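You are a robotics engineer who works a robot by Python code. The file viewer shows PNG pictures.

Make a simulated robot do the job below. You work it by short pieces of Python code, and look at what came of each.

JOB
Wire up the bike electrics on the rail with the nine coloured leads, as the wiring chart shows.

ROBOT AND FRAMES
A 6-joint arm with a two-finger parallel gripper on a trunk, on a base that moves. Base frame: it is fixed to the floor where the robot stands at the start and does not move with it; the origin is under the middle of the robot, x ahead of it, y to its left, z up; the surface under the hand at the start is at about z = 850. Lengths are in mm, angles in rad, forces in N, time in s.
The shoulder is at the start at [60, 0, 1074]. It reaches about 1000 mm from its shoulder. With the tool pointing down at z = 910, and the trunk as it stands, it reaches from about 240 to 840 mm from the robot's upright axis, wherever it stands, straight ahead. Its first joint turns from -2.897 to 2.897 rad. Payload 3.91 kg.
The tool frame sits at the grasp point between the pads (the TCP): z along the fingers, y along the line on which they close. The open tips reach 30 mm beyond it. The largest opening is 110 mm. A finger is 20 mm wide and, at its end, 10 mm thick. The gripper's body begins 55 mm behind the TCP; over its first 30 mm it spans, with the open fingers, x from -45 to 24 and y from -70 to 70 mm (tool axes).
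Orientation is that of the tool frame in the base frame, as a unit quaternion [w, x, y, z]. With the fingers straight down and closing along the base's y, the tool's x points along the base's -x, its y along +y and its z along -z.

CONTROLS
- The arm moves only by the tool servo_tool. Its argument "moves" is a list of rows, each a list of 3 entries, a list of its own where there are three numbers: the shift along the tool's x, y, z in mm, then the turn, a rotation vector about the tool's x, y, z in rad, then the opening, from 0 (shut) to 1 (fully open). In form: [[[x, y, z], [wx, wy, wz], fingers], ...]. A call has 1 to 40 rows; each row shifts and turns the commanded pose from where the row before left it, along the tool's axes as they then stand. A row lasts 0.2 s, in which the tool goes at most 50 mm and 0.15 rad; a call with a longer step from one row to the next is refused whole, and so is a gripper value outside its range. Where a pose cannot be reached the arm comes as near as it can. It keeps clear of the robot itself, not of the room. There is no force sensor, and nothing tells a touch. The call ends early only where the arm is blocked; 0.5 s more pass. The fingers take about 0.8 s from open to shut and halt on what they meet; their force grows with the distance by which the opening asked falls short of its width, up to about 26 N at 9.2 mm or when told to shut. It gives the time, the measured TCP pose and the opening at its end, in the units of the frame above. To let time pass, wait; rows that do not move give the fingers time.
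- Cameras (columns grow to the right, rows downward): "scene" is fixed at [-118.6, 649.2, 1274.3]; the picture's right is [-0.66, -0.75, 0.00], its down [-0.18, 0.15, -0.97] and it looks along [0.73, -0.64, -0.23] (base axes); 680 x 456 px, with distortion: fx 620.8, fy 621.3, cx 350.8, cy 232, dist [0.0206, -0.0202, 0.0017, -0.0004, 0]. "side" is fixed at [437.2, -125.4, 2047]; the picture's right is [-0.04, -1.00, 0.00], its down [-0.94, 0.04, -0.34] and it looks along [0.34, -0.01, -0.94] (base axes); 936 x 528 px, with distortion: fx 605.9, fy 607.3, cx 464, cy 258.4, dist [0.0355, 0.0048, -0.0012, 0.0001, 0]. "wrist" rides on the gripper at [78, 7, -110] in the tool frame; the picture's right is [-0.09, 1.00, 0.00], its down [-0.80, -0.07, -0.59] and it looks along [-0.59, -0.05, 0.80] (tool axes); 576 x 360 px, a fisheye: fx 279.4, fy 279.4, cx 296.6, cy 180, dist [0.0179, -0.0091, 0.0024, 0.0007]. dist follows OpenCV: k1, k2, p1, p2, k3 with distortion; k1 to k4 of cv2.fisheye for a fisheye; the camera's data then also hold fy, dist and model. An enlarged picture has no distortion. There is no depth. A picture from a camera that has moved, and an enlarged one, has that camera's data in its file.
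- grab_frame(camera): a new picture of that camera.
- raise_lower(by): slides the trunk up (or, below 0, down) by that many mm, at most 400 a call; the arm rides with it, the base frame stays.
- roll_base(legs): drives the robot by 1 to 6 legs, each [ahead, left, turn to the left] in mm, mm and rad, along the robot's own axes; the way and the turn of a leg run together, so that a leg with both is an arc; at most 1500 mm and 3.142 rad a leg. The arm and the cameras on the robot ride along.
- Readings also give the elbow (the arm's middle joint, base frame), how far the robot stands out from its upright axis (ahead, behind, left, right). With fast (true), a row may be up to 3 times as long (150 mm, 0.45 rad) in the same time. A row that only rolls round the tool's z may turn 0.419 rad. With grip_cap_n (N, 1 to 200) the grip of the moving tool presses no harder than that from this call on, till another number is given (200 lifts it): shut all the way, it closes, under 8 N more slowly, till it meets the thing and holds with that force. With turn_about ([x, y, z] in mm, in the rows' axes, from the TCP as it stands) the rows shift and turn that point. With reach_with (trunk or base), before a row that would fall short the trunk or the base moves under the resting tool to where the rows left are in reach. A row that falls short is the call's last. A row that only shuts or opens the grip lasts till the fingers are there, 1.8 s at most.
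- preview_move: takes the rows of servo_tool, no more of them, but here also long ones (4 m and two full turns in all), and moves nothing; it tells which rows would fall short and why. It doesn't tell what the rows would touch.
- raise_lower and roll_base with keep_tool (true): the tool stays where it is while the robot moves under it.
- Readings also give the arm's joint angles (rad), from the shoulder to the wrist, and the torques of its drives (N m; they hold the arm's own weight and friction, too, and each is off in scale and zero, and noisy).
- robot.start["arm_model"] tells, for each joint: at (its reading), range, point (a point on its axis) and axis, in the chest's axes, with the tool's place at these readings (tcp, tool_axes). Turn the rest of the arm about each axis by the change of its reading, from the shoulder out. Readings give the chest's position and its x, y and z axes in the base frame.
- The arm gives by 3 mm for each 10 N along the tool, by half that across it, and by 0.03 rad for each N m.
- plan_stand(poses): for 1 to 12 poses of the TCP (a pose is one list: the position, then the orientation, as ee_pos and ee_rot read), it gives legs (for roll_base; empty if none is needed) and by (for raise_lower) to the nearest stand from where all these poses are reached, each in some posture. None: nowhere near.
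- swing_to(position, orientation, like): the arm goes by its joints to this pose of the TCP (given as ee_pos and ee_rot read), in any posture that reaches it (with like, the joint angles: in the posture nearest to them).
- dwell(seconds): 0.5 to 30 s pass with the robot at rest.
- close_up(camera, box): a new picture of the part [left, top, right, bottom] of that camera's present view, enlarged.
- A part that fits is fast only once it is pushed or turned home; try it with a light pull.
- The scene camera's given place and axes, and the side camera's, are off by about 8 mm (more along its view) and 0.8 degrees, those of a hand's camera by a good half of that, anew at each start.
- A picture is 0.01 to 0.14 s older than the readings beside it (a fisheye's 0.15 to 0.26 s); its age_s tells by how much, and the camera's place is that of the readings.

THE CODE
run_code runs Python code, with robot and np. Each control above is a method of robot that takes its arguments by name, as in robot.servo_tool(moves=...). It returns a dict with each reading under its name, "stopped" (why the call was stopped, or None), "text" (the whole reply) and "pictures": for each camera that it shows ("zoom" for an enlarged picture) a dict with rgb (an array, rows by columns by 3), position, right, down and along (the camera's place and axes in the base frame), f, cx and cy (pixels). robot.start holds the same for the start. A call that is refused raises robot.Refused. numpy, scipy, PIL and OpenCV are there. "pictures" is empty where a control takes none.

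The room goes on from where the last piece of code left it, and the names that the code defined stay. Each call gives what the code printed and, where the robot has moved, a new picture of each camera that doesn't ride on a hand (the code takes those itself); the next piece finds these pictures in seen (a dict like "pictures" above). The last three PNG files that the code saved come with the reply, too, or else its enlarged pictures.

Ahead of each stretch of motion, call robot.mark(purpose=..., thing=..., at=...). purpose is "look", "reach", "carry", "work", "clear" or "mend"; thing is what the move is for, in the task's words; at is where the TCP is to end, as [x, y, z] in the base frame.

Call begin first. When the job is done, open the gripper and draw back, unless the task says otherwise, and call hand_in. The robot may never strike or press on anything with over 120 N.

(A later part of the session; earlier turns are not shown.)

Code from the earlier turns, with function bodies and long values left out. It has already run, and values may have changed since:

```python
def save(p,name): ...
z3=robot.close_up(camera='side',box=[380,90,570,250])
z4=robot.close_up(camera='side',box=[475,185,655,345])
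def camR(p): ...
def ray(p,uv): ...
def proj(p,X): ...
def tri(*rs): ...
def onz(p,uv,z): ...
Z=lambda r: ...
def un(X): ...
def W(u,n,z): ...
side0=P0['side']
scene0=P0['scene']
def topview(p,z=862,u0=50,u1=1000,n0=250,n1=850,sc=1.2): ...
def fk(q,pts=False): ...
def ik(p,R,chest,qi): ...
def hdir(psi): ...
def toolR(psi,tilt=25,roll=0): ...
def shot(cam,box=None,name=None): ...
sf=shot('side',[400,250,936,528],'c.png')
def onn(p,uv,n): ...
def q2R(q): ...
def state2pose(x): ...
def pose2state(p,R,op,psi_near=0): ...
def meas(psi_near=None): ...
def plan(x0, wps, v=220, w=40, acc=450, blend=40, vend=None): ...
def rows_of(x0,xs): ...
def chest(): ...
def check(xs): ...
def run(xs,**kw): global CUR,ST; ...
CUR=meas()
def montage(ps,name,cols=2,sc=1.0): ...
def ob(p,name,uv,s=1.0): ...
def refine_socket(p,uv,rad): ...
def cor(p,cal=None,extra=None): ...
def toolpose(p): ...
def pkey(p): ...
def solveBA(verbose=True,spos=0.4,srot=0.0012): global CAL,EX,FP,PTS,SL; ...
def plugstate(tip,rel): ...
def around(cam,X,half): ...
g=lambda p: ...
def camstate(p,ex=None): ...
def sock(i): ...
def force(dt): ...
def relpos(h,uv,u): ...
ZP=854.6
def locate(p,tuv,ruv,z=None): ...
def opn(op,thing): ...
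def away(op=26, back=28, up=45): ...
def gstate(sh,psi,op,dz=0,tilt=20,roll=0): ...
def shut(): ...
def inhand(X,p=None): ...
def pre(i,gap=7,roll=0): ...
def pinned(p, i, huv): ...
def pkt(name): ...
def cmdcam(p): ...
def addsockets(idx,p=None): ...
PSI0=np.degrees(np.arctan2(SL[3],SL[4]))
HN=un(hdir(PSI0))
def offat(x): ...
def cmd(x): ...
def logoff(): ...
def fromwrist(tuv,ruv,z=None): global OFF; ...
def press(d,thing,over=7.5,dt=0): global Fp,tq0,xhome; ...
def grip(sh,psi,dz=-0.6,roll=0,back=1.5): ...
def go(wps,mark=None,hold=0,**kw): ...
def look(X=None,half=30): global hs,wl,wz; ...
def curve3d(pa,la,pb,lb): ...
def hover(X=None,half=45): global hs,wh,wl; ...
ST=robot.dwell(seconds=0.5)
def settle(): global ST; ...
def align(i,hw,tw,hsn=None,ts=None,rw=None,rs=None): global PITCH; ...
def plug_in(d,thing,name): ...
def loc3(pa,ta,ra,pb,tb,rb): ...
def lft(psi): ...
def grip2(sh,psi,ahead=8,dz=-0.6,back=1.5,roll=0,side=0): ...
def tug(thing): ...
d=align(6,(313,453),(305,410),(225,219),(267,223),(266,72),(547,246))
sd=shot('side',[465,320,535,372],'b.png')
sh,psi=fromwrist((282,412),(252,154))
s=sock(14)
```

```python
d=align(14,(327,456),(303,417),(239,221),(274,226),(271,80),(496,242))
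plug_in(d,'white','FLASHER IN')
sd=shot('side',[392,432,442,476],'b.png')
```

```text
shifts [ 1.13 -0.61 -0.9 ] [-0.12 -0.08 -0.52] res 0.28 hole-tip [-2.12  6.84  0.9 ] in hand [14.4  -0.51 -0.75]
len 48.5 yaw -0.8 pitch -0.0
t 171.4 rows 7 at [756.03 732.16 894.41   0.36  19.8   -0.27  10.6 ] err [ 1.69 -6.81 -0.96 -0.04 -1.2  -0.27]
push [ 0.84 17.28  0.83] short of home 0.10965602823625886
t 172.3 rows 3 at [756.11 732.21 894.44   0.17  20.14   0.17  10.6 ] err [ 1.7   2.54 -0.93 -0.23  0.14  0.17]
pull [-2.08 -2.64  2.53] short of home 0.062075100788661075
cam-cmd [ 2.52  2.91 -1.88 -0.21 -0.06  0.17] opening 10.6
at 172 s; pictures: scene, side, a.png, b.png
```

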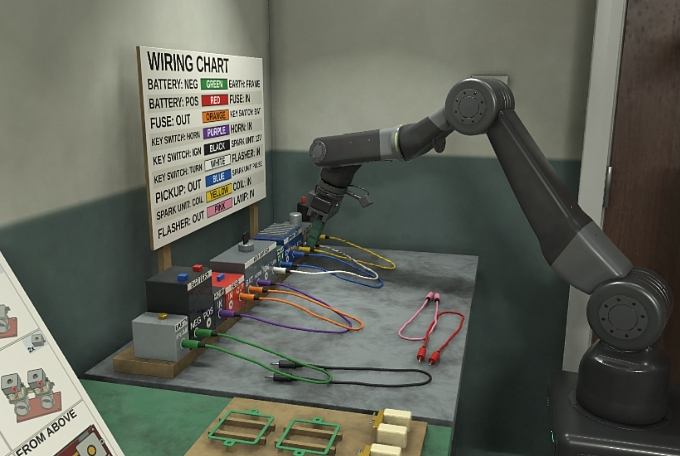

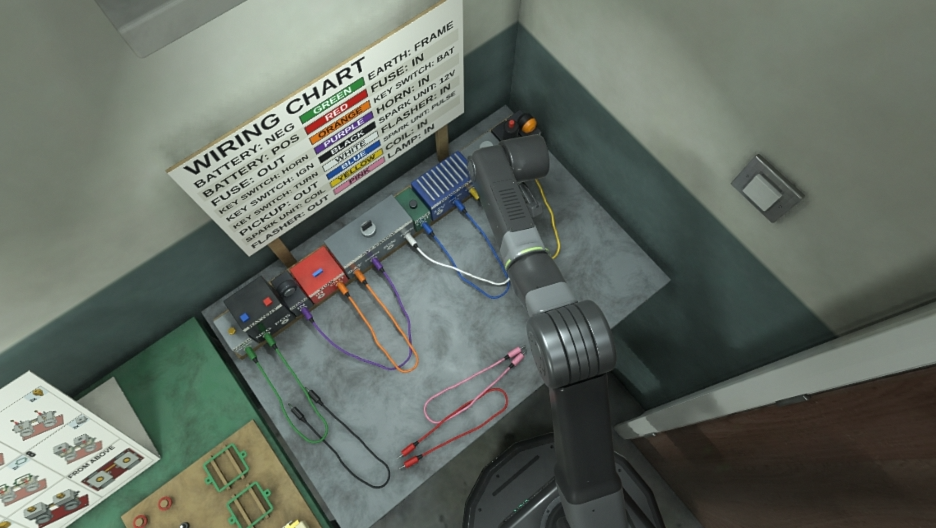

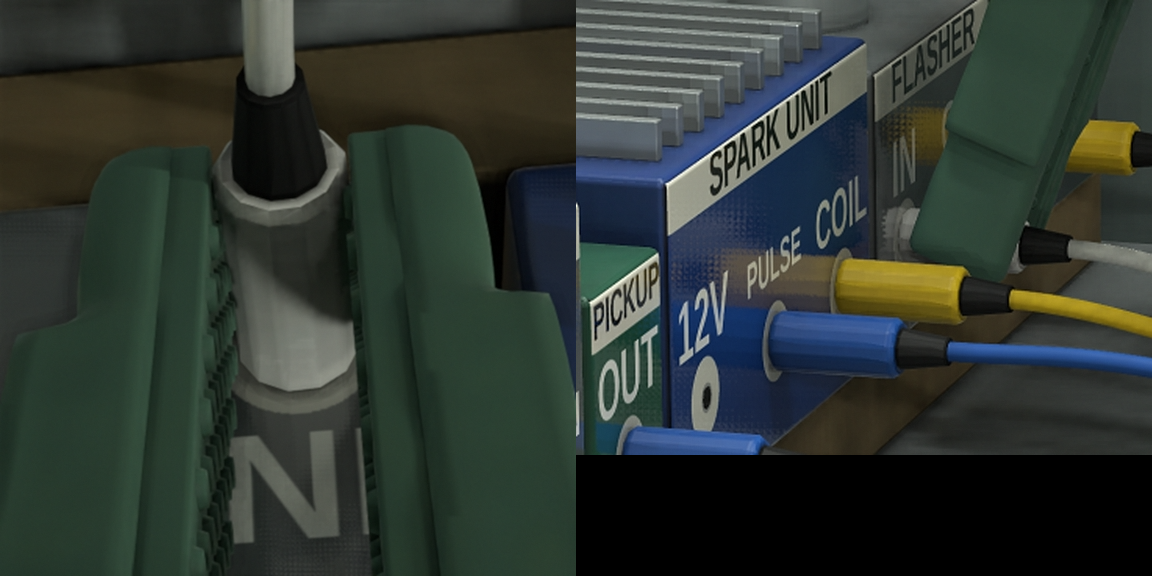

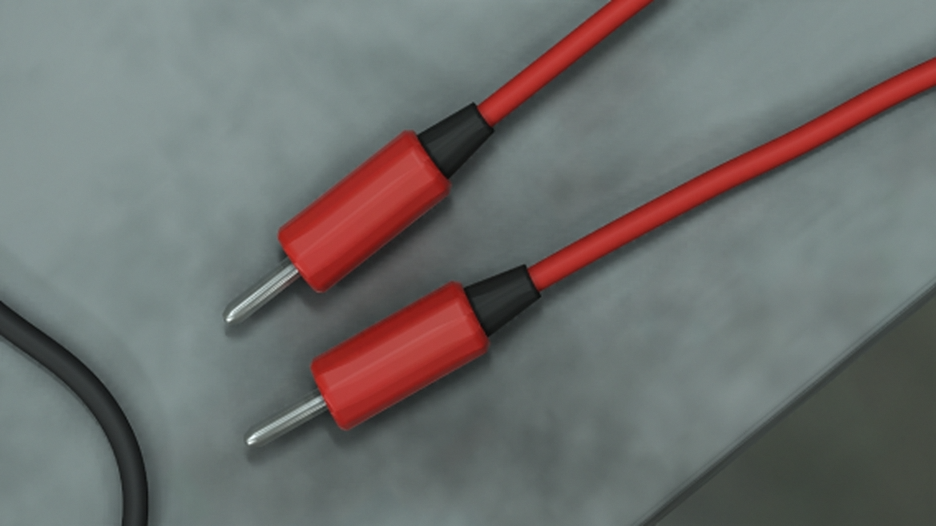

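```python
sh,psi=locate(sd,(225,320),(483,117)); sh2,psi2=locate(sd,(246,443),(533,281)); h=un(hdir(psi)); l=lft(psi)
for k_ in (0,-27,-37): q=sh2+un(hdir(psi2))*k_-sh; print(round(q@h,1),round(q@l,1))
hv=sh-h*16-l*3
opn(22,'white plug in FLASHER IN')
go([away(22,back=22,up=52),gstate(hv,psi,22,dz=90)+[40,35,0,-14,0,0,0],gstate(hv,psi,22,dz=14)],mark=('reach','red lead, first plug',gstate(sh,psi,22)),v=240,w=42,blend=[35,60])
settle(); hover(sh); print(ST['joint angles'])
```

```text
plug [289.54 393.76 854.6 ] psi 90.0 L 49.6
plug [281.54 374.9  854.6 ] psi 81.0 L 49.9
8.0 18.9
-18.7 23.1
-28.5 24.7
t 173.0 rows 1 at [755.43 731.04 895.     0.74  20.04  -0.13  21.7 ] err [ 1.03  1.36 -0.37  0.34  0.04 -0.13]
t 177.3 rows 16 at [307.55 400.08 869.38  90.07  20.     0.06  21.7 ] err [ 2.27  0.63  0.5   0.06 -0.    0.06]
cam-cmd [ 1.17  0.42  0.04 -0.04  0.2   0.25] opening 21.7
[-0.387, 0.258, 0.0, 1.834, 0.4, 0.944, -1.398]
at 178 s; pictures: scene, side, a.png
```

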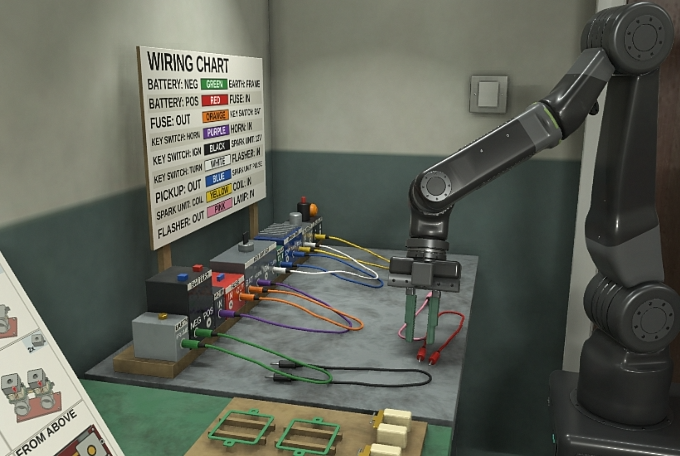

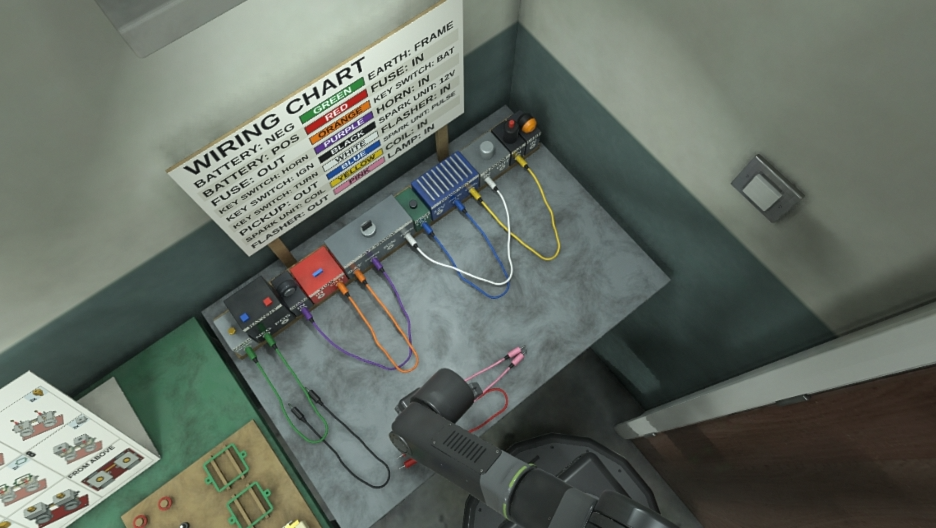

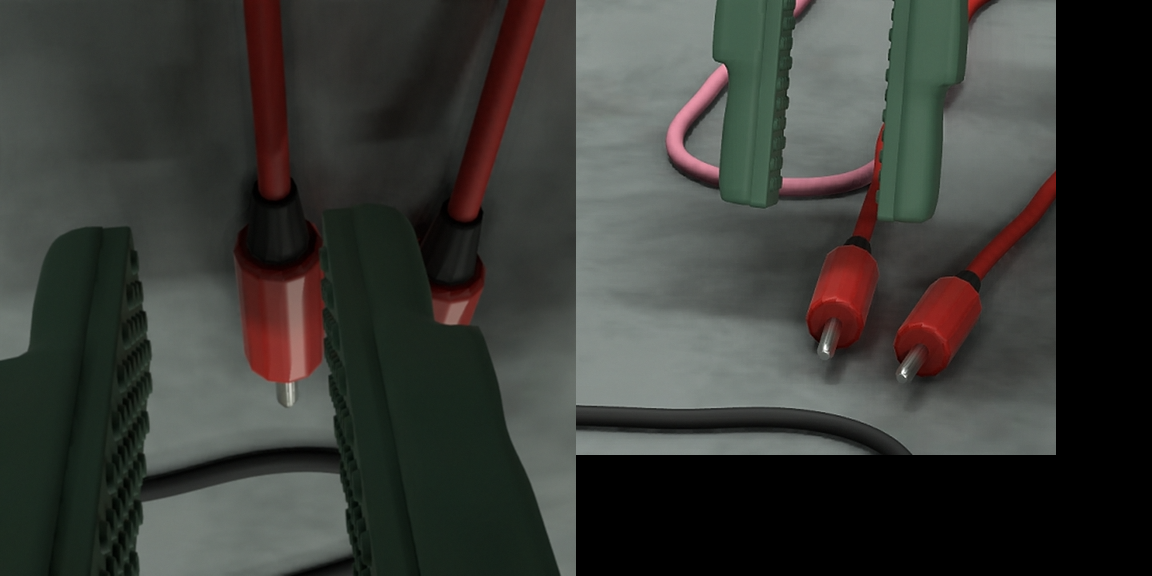

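```python
sh,psi=fromwrist((287,398),(274,189),z=855); sh[2]=ZP
grip2(sh-lft(psi)*2.2,psi,ahead=-14,back=1.5)
s=sock(4)
go([cmd([292,415,915,78,20,0,0]),cmd([335,570,950,25,20,0,0]),cmd([s[0],s[1]-46,s[2]+26,3,20,0,0]),pre(4)],mark=('carry','red lead to FUSE IN'),v=140,w=40,blend=[40,60,20])
settle(); look(); logoff(); k=shot('scene',[300,270,480,390],'b.png')
```

```text
plug [288.44 391.85 855.  ] psi 89.8 L 45.9 shift [-17.4   -5.96 -13.71]
t 179.4 rows 5 at [290.2  393.91 856.2   89.95  19.79   0.15  10.3 ] err [ 1.1  -0.74  2.04  0.11 -0.21  0.15]
grip 10.3
t 183.5 rows 16 at [337.37 710.68 893.87   0.28  19.97   0.38  10.3 ] err [ 1.38  0.47  0.02 -0.12 -0.03  0.38]
cam-cmd [ 2.01 -1.08 -0.16 -0.14 -0.07  0.35] opening 10.3
at 184 s; pictures: scene, side, a.png, b.png
```

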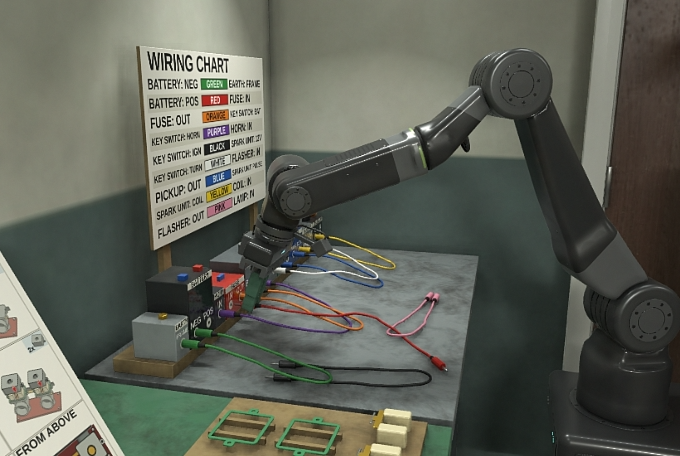

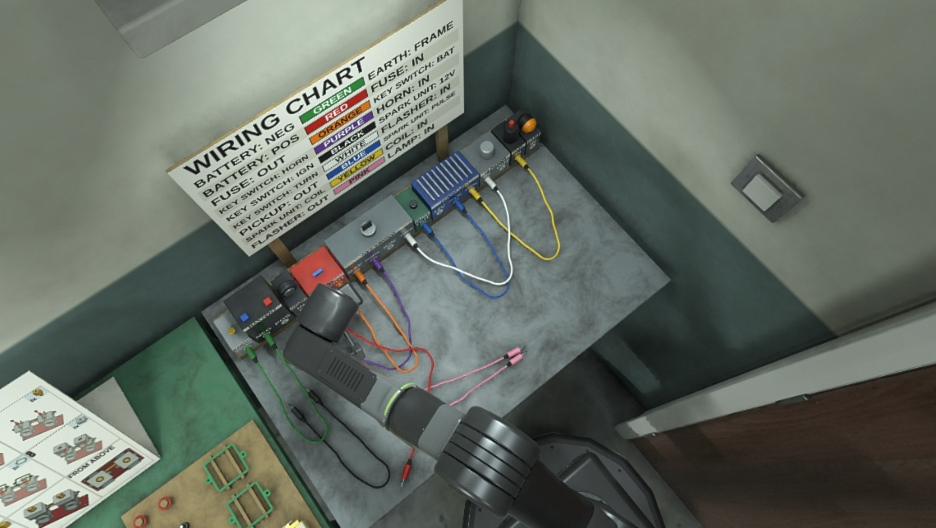

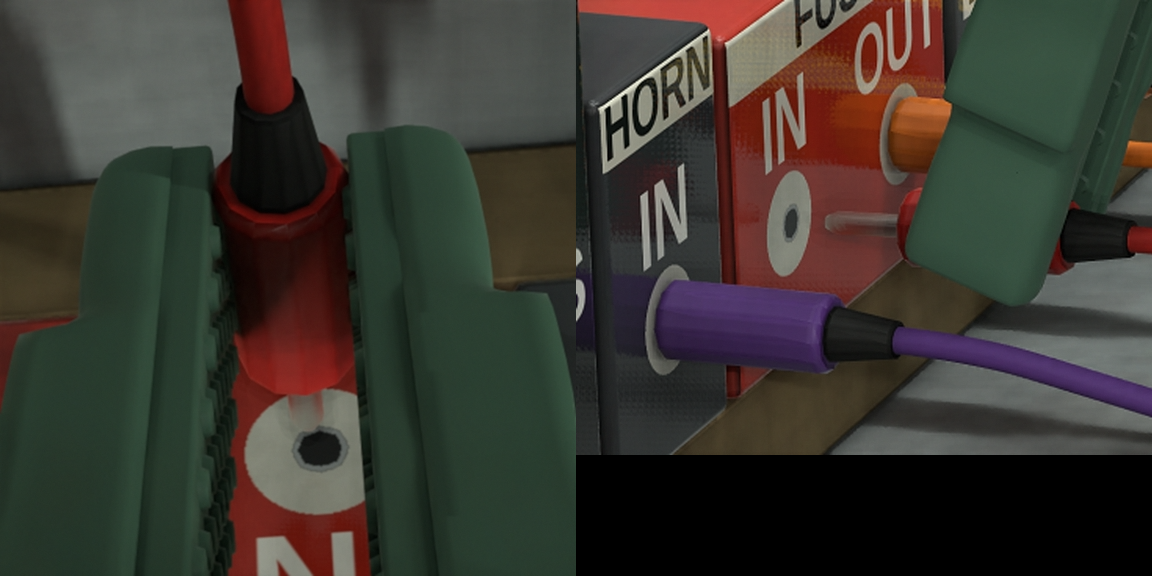

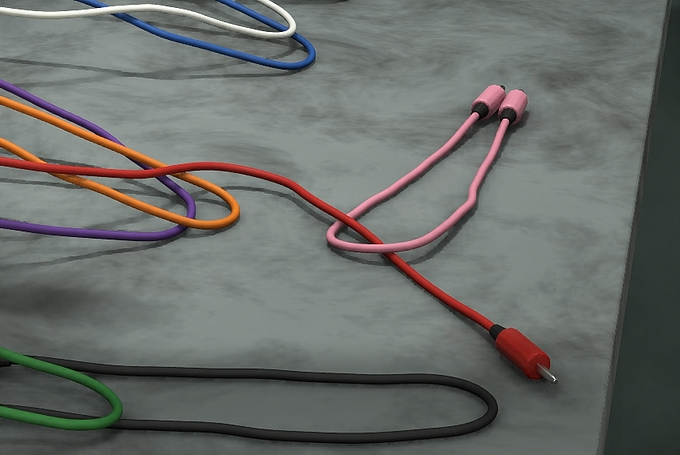

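```python
d=align(4,(320,449),(307,412),(216,223),(257,222),(267,95),(553,239))
plug_in(d,'red','FUSE IN')
sd=shot('side',[480,335,540,385],'b.png')
print('wall corner',un(tri(ray(cor(dict(side0,cam='side')),(519,21)),ray(cor(dict(scene0,cam='scene')),(275,151)))[0]),'switch',un(tri(ray(cor(dict(side0,cam='side')),(762,191)),ray(cor(dict(scene0,cam='scene')),(488,94)))[0]))
zpaint=un(tri(ray(cor(dict(side0,cam='side')),(519,21)),ray(cor(dict(scene0,cam='scene')),(275,151)))[0])[2]
for uv in [(590,0),(767,184)]: print('paint',un(onz(cor(sf),uv,zpaint)))
print('table corner',un(onz(cor(Z(z4)),(815,313),848)),un(onz(cor(Z(z3)),(568,48),848)))
```

```text
shifts [-0.09  0.35  0.52] [-0.09  0.31  0.16] res 0.40 hole-tip [-1.01  6.55 -0.06] in hand [15.2  -0.12 -1.07]
len 48.3 yaw 0.0 pitch -2.2
t 185.5 rows 7 at [336.55 728.91 893.13   0.14  21.59   0.26  10.3 ] err [ 1.71 -7.34 -0.3  -0.26 -1.11  0.26]
push [-0.38 16.73  1.15] short of home 0.6397601279383025
t 186.3 rows 3 at [336.51 728.96 893.05   0.32  22.14   0.1   10.3 ] err [ 1.6   2.   -0.38 -0.08  0.44  0.1 ]
pull [ 0.22 -4.69  1.12] short of home 0.5959572382432725
cam-cmd [ 1.33  2.6  -1.96 -0.17  0.48  0.07] opening 10.3
wall corner [ 949.36  881.76 1092.02] switch [ 939.15  335.19 1243.5 ]
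paint [ 955.73  322.51 1092.02]
paint [ 950.82  100.13 1092.02]
table corner [928.63 334.33 848.  ] [925.47 875.28 848.  ]
at 186 s; pictures: scene, side, a.png, b.png
```

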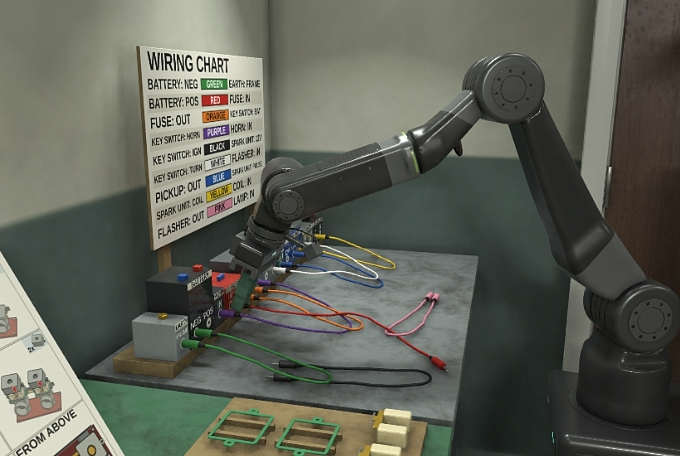

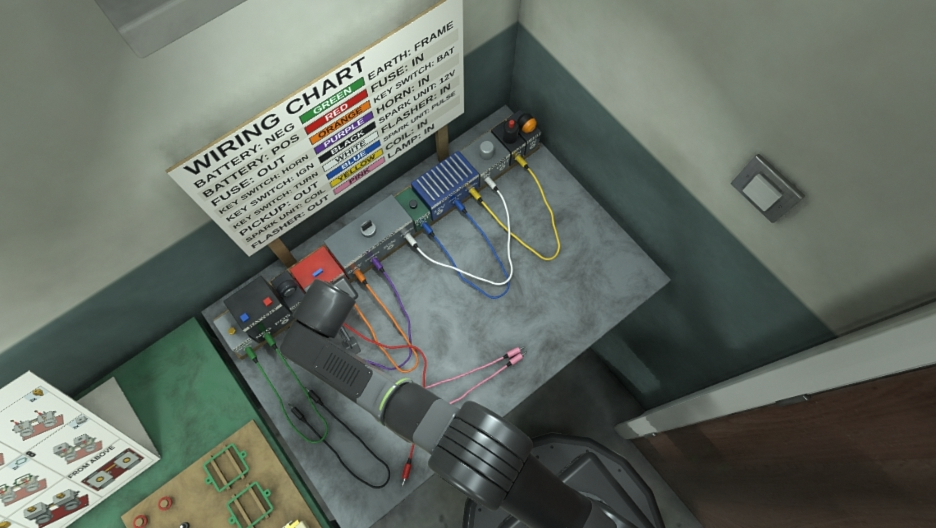

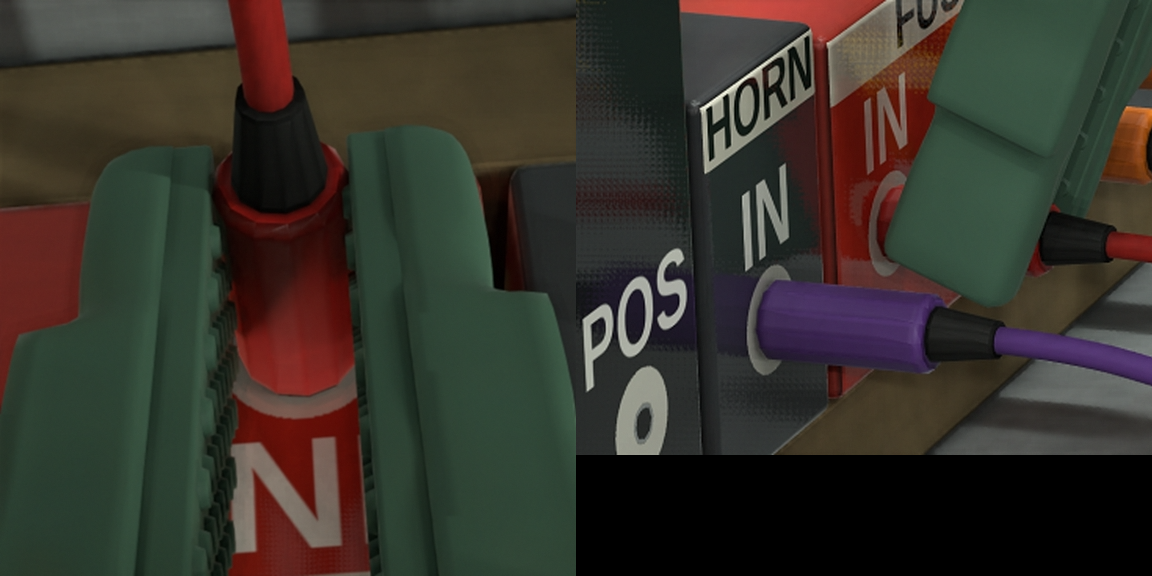

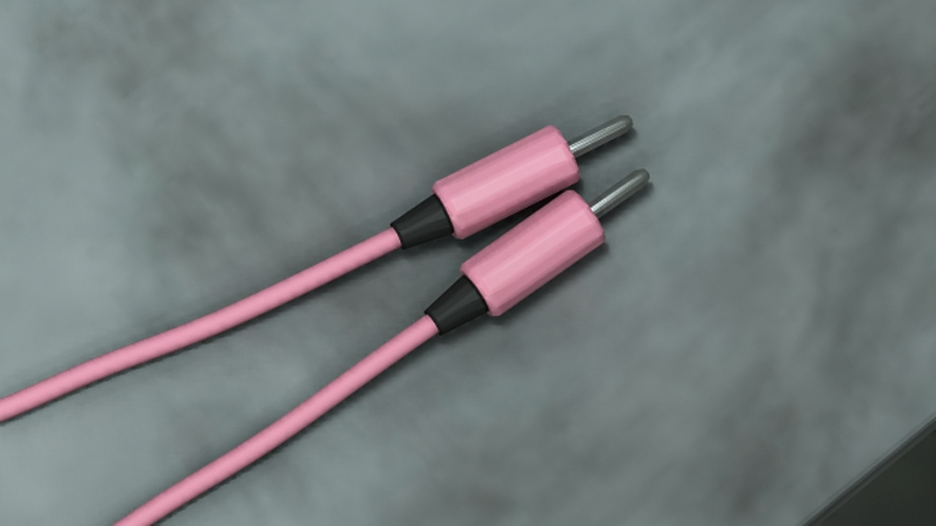

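```python
sh,psi=locate(sd,(648,173),(432,324)); sdO=sd; h=un(hdir(psi)); l=lft(psi)
for uv in ((567,152),(445,210),(396,237),(300,283),(200,328),(100,371)): q=un(onz(cor(sd),uv,853))-sh; print((round(q@h,1),round(q@l,1)),end=' ')
print()
for uv in ((340,388),(250,447),(150,505)): q=un(onz(cor(sd),uv,852))-sh; print((round(q@h,1),round(q@l,1)),end=' ')
hv=sh-h*40-l*12.5
opn(24,'red plug in FUSE IN')
go([away(24,back=20,up=52),gstate(hv,psi,36,dz=85)+[-20,40,0,14,0,0,0],gstate(hv,psi,36,dz=16)],mark=('reach','pink lead, first plug',gstate(sh,psi,22)),v=240,w=42,blend=[35,60])
settle(); hover(sh); print(ST['joint angles'])
```

```text
plug [583.62 401.08 854.6 ] psi -93.1 L 50.1
(np.float64(3.7), np.float64(12.0)) (np.float64(-21.6), np.float64(16.2)) (np.float64(-32.2), np.float64(17.2)) (np.float64(-52.1), np.float64(20.4)) (np.float64(-72.3), np.float64(24.1)) (np.float64(-92.3), np.float64(28.1)) 
(np.float64(-57.2), np.float64(0.3)) (np.float64(-77.3), np.float64(0.9)) (np.float64(-98.7), np.float64(2.7)) t 187.3 rows 1 at [335.97 726.45 893.62   0.36  21.58   0.3   24.3 ] err [ 1.05 -0.5   0.19 -0.04 -0.12  0.3 ]
t 191.3 rows 15 at [543.76 392.25 869.9  -92.87  19.78  -0.08  35.6 ] err [ 1.59  0.08 -1.18  0.2  -0.22 -0.08]
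cam-cmd [ 1.32 -1.15 -0.71  0.09 -0.11  0.04] opening 35.6
[-0.239, 0.257, 0.0, 1.986, -0.386, 1.038, 2.089]
at 192 s; pictures: scene, side, a.png
```

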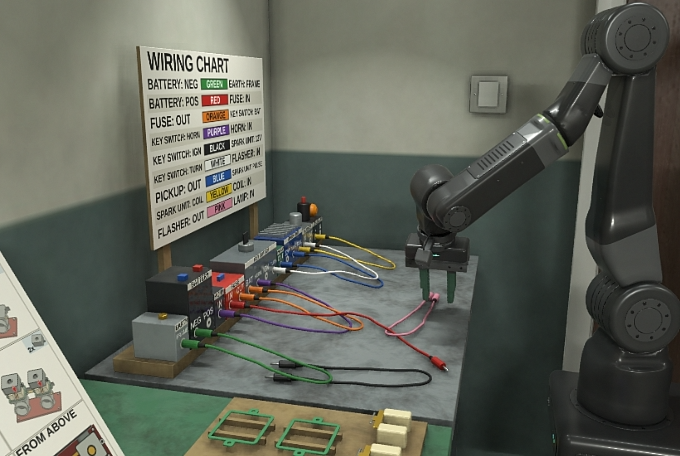

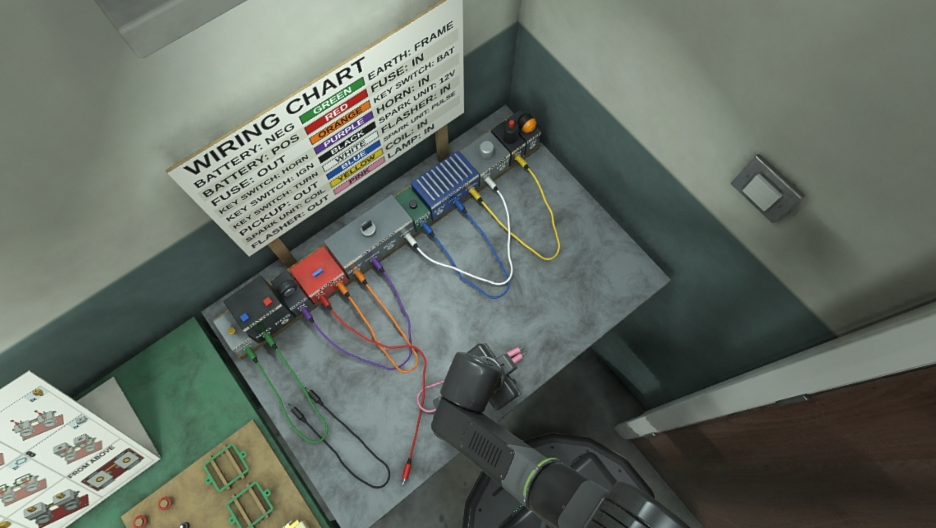

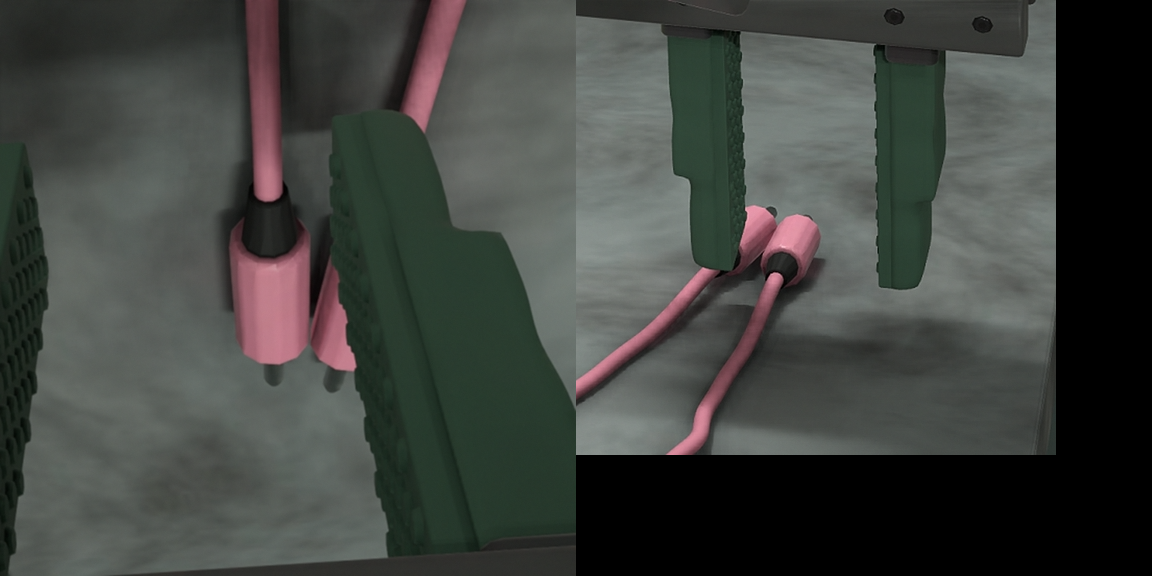

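```python
sh,psi=fromwrist((273,378),(268,194),z=855); sh[2]=ZP; h=un(hdir(psi)); l=lft(psi)
go([gstate(sh-h*39-l*12.5,psi,36,dz=0),gstate(sh-h*25-l*11,psi,36,dz=0),gstate(sh-h*24+l*2,psi,36,dz=0),gstate(sh-h*22-l*4,psi,25,dz=0),gstate(sh-h*12-l*3.5,psi,25,dz=0),gstate(sh-h*2-l*2.5,psi,25,dz=-0.6)],v=45,acc=200,blend=[4,3,2,3,4])
settle(); hover(sh)
```

```text
plug [583.25 399.76 855.  ] psi -93.2 L 48.4 shift [ 40.08   8.93 -15.52]
t 193.8 rows 9 at [579.53 398.58 855.56 -93.03  19.94  -0.07  25.5 ] err [-0.41 -0.01  0.99  0.15 -0.06 -0.07]
cam-cmd [ 0.12 -1.25  0.04  0.1  -0.    0.02] opening 25.4
at 194 s; pictures: scene, side, a.png
```

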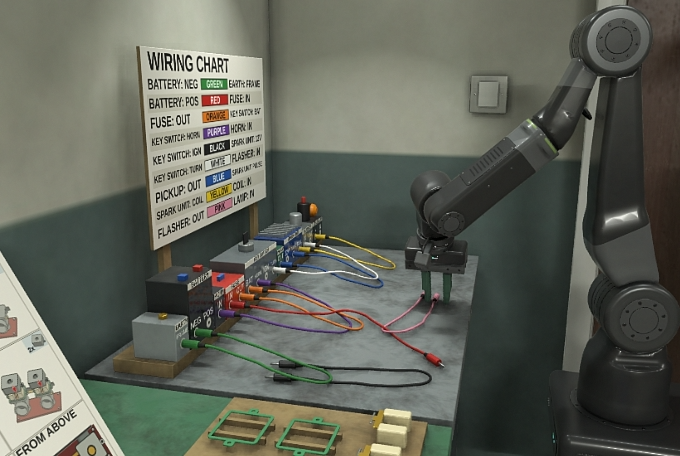

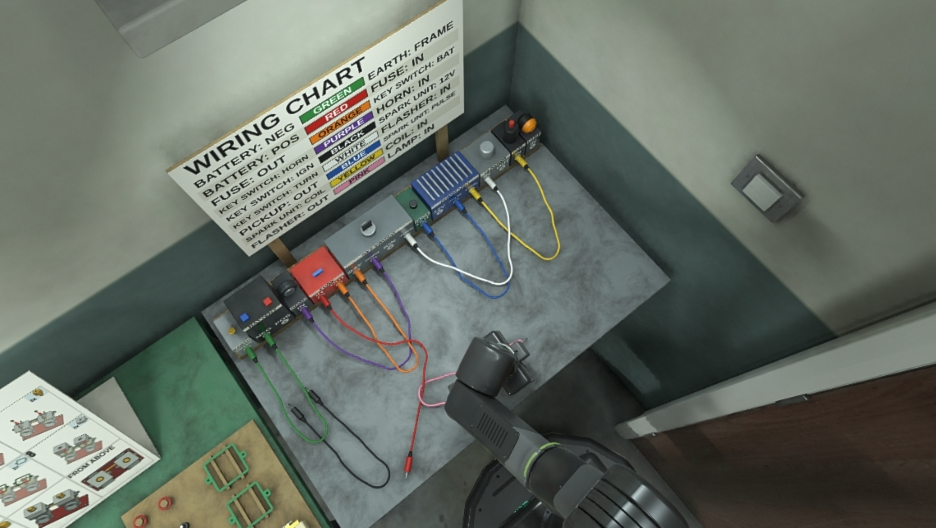

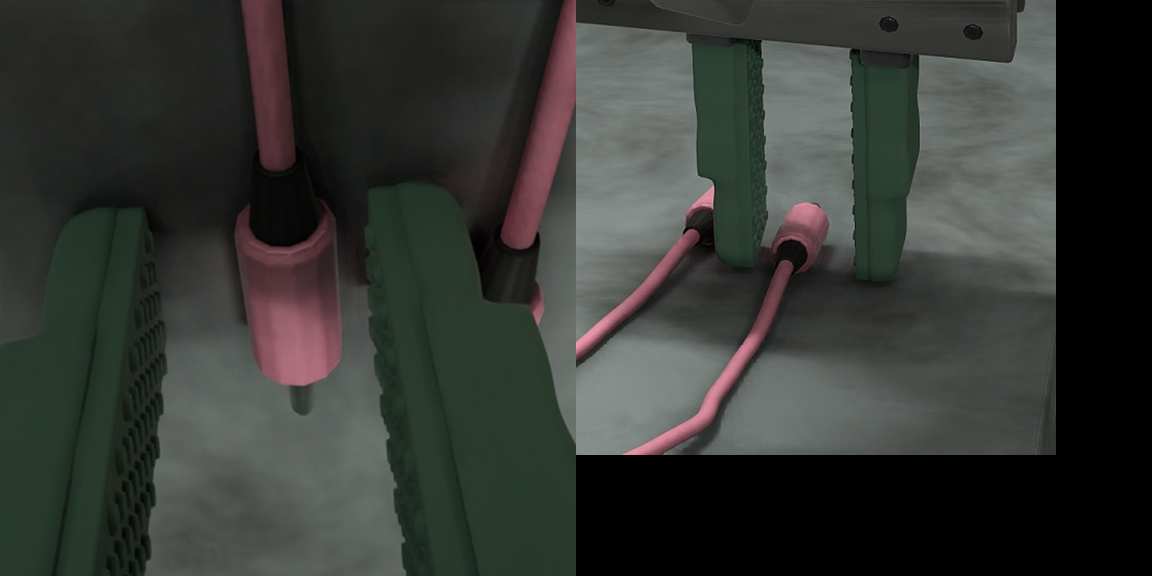

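```python
sh2,psi2=fromwrist((302,405),(277,160)); along=(sh2-(CUR+offat(CUR))[:3])@un(hdir(CUR[3])); print(along)
assert 0<along<6
shut(); assert 9<ST['opening']<12
def pre(i,gap=7,roll=0): s=sock(i); return cmd([s[0]+HN[0]*-(14+gap),s[1]-14-gap,s[2]+0.6,PSI0,20,roll,0])
go([cmd([620,402,895,-90,20,0,0]),cmd([855,450,915,-72,20,4,0])],mark=('carry','pink lead to LAMP IN',pre(17,roll=15)),v=120,blend=[35])
k=shot('scene',[320,245,490,358],'a.png')
```

```text
plug [583.45 400.48 854.6 ] psi -92.7 L 48.1 shift [2.8  3.17 0.39]
2.7914969875832694
t 195.1 rows 1 at [580.01 398.63 855.52 -93.18  19.84   0.22  10.7 ] err [ 0.07  0.04  0.95 -0.   -0.16  0.22]
t 198.5 rows 14 at [855.99 450.74 916.18 -71.82  20.1    3.98  10.7 ] err [ 2.23 -0.08  0.42  0.18  0.1  -0.02]
at 199 s; pictures: scene, side, a.png
```

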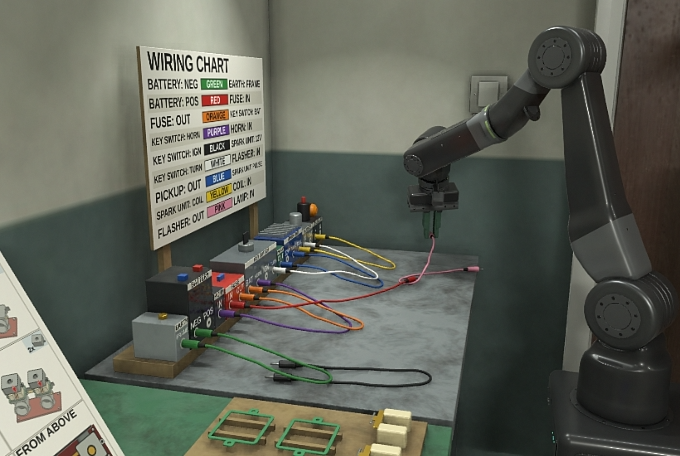

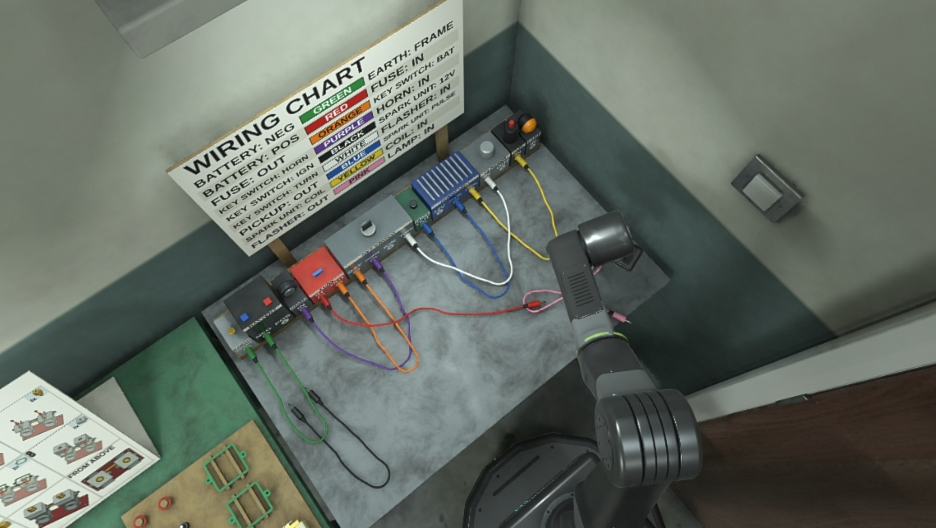

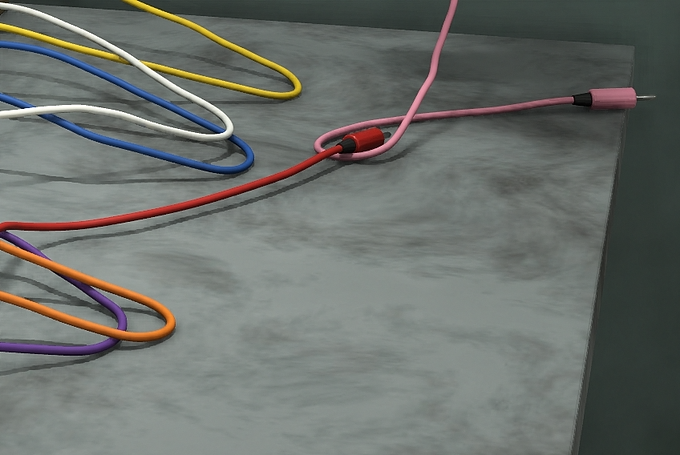

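```python
s=sock(17)
go([cmd([868,560,935,-40,20,10,0]),cmd([s[0]-2,s[1]-55,s[2]+22,-4,20,15,0]),pre(17,roll=15)],v=120,w=36,blend=[50,25])
settle(); look(); logoff(); k=shot('scene',[320,235,490,348],'b.png')
```

```text
t 202.8 rows 13 at [882.75 715.01 894.41   0.51  19.89  14.81  10.7 ] err [-0.11  1.36 -0.06  0.11 -0.11 -0.19]
cam-cmd [ 2.14  0.68 -1.81  0.08 -0.06 -0.13] opening 10.7
at 203 s; pictures: scene, side, a.png, b.png
```

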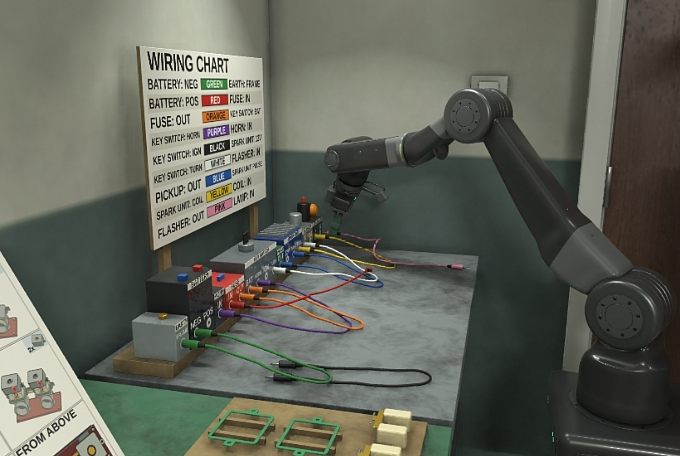

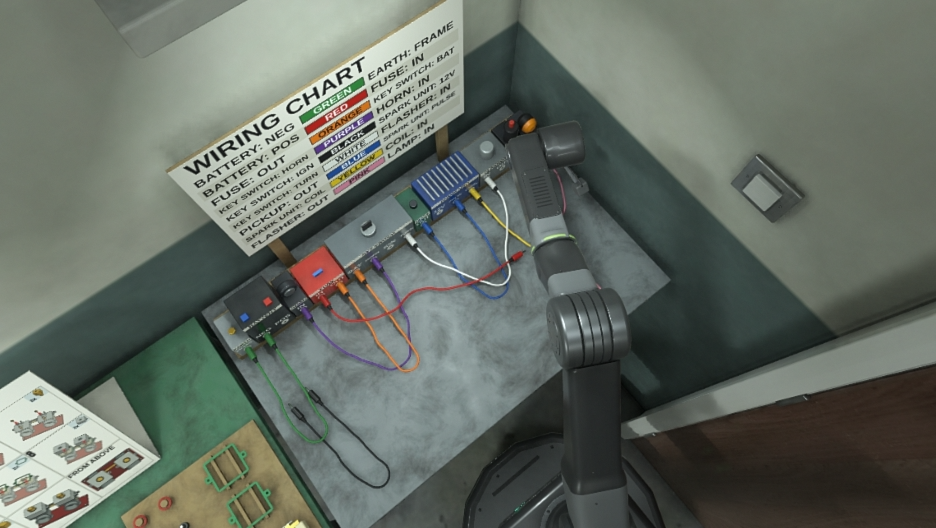

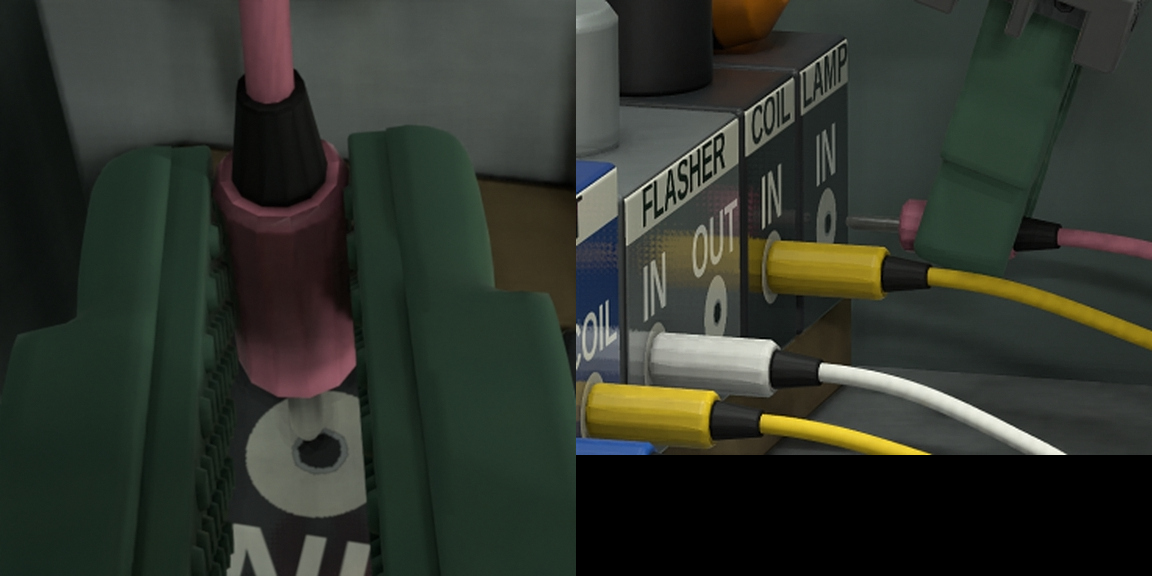

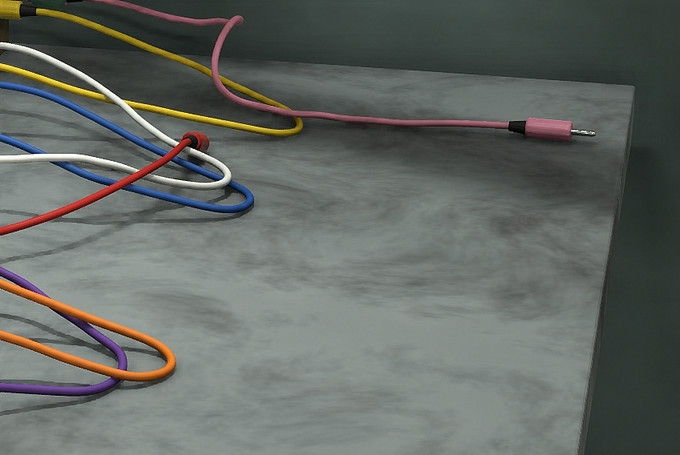

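```python
d=align(17,(320,451),(308,424),(252,222),(276,221),(269,88),(482,236))
plug_in(d,'pink','LAMP IN')
kb=shot('scene',[430,252,478,284],'b.png'); sd=shot('side',[490,235,545,285],'c.png')
```

```text
shifts [0.57 0.35 0.73] [-0.07  0.23 -0.01] res 0.01 hole-tip [-0.93  5.41 -0.35] in hand [14.95 -0.05  0.16]
len 48.1 yaw 0.3 pitch 0.6
t 204.8 rows 7 at [881.43 732.84 893.27   0.81  18.99  14.81  10.7 ] err [-0.37 -5.71 -1.08  0.41 -0.95 -0.19]
push [ 2.56 15.62  1.09] short of home -0.9857554851716941
t 205.6 rows 3 at [881.4  732.8  893.17   0.63  19.17  15.08  10.7 ] err [-0.46  3.54 -1.18  0.23  0.23  0.08]
pull [-2.96 -5.66  2.06] short of home -0.9424874047299454
cam-cmd [ 0.31  3.6  -0.49  0.19  0.22  0.1 ] opening 10.7
at 206 s; pictures: scene, side, a.png, b.png, c.png
```

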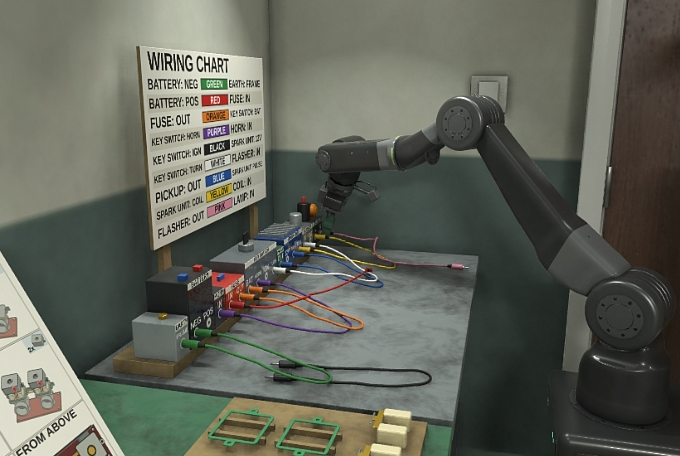

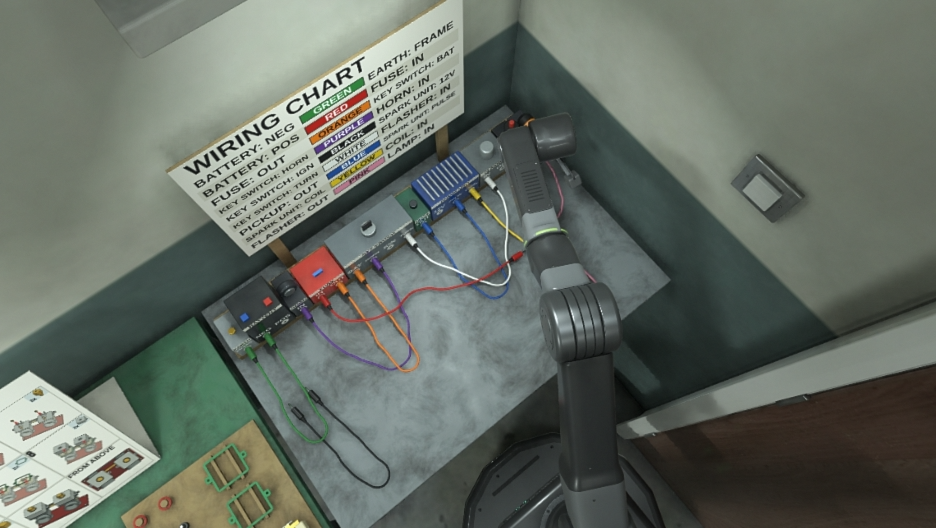

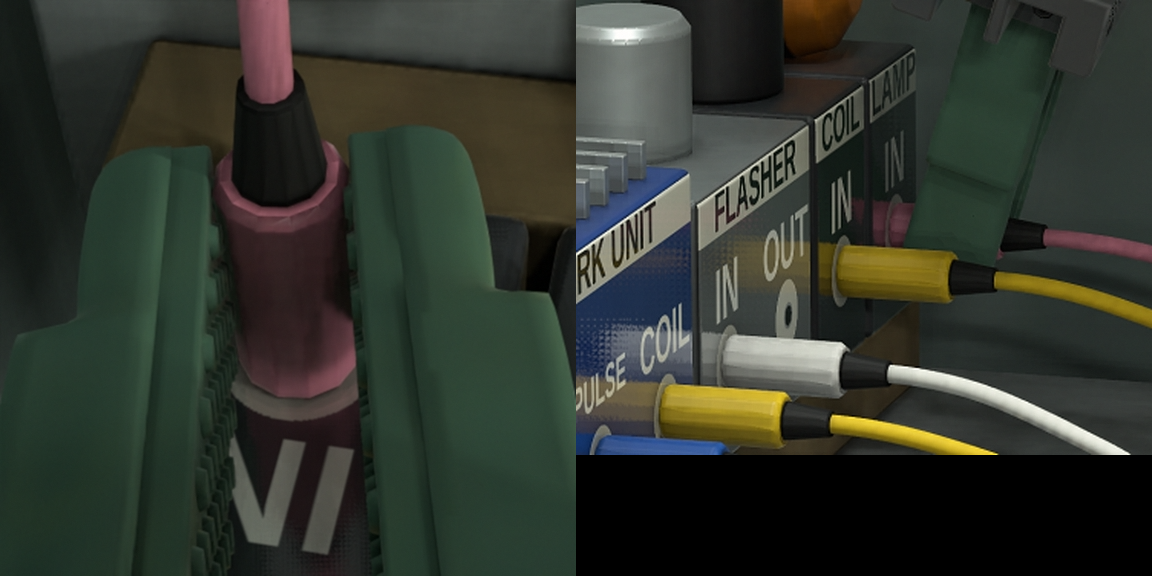

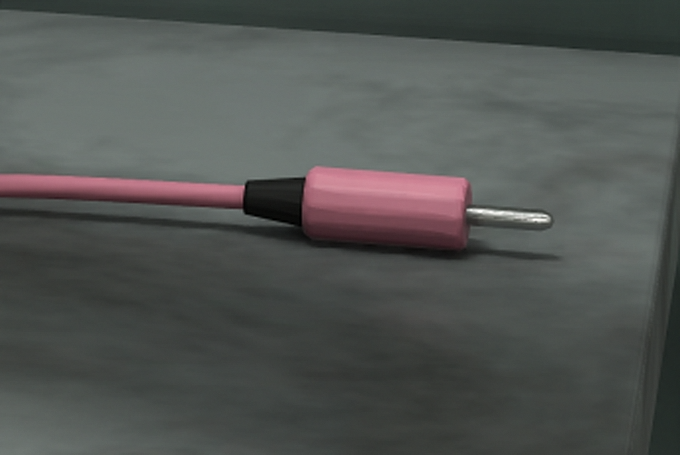

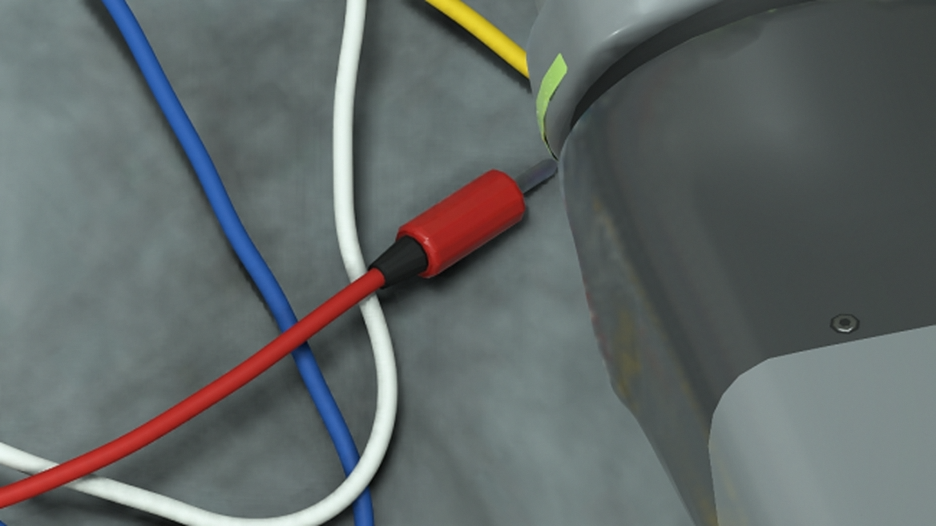

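```python
a=un(onz(cor(kb),(553,220),854)); b=un(onz(cor(kb),(245,198),854.6)); dd=a-b; psi=np.degrees(np.arctan2(-dd[0],dd[1])); psi=psi-360 if psi>0 else psi; print(a,b,np.linalg.norm(dd),psi)
sh=(a+b)/2+un(hdir(psi))*11.5; sh[2]=ZP; sdR=sd
opn(24,'pink plug in LAMP IN')
a=away(24,back=22,up=50); a[0]-=13
go([a,cmd([815,560,985,-85,20,3,30]),gstate(sh,psi,32,dz=80)+[0,30,0,14,0,0,0],gstate(sh,psi,32,dz=20)],mark=('reach','pink lead, second plug',gstate(sh,psi,24)),v=240,w=42,blend=[35,60,55])
settle(); hover(sh); print(ST['joint angles'])
```

```text
[802.36 351.15 854.  ] [799.78 400.83 854.6 ] 49.7536349733409 -177.02589832271607
t 206.8 rows 1 at [883.27 729.8  894.12   0.66  19.09  14.94  23.7 ] err [ 1.41  0.54 -0.23  0.26  0.15 -0.06]
t 212.0 rows 25 at [ 801.99  364.63  874.78 -176.97   20.      0.01   30.7 ] err [ 1.37 -1.09 -0.67  0.05 -0.    0.01]
cam-cmd [0.72 0.96 0.19 0.09 0.05 0.18] opening 30.7
[0.567, 0.593, 0.0, 1.442, -0.201, 1.398, 2.59]
at 213 s; pictures: scene, side, a.png
```

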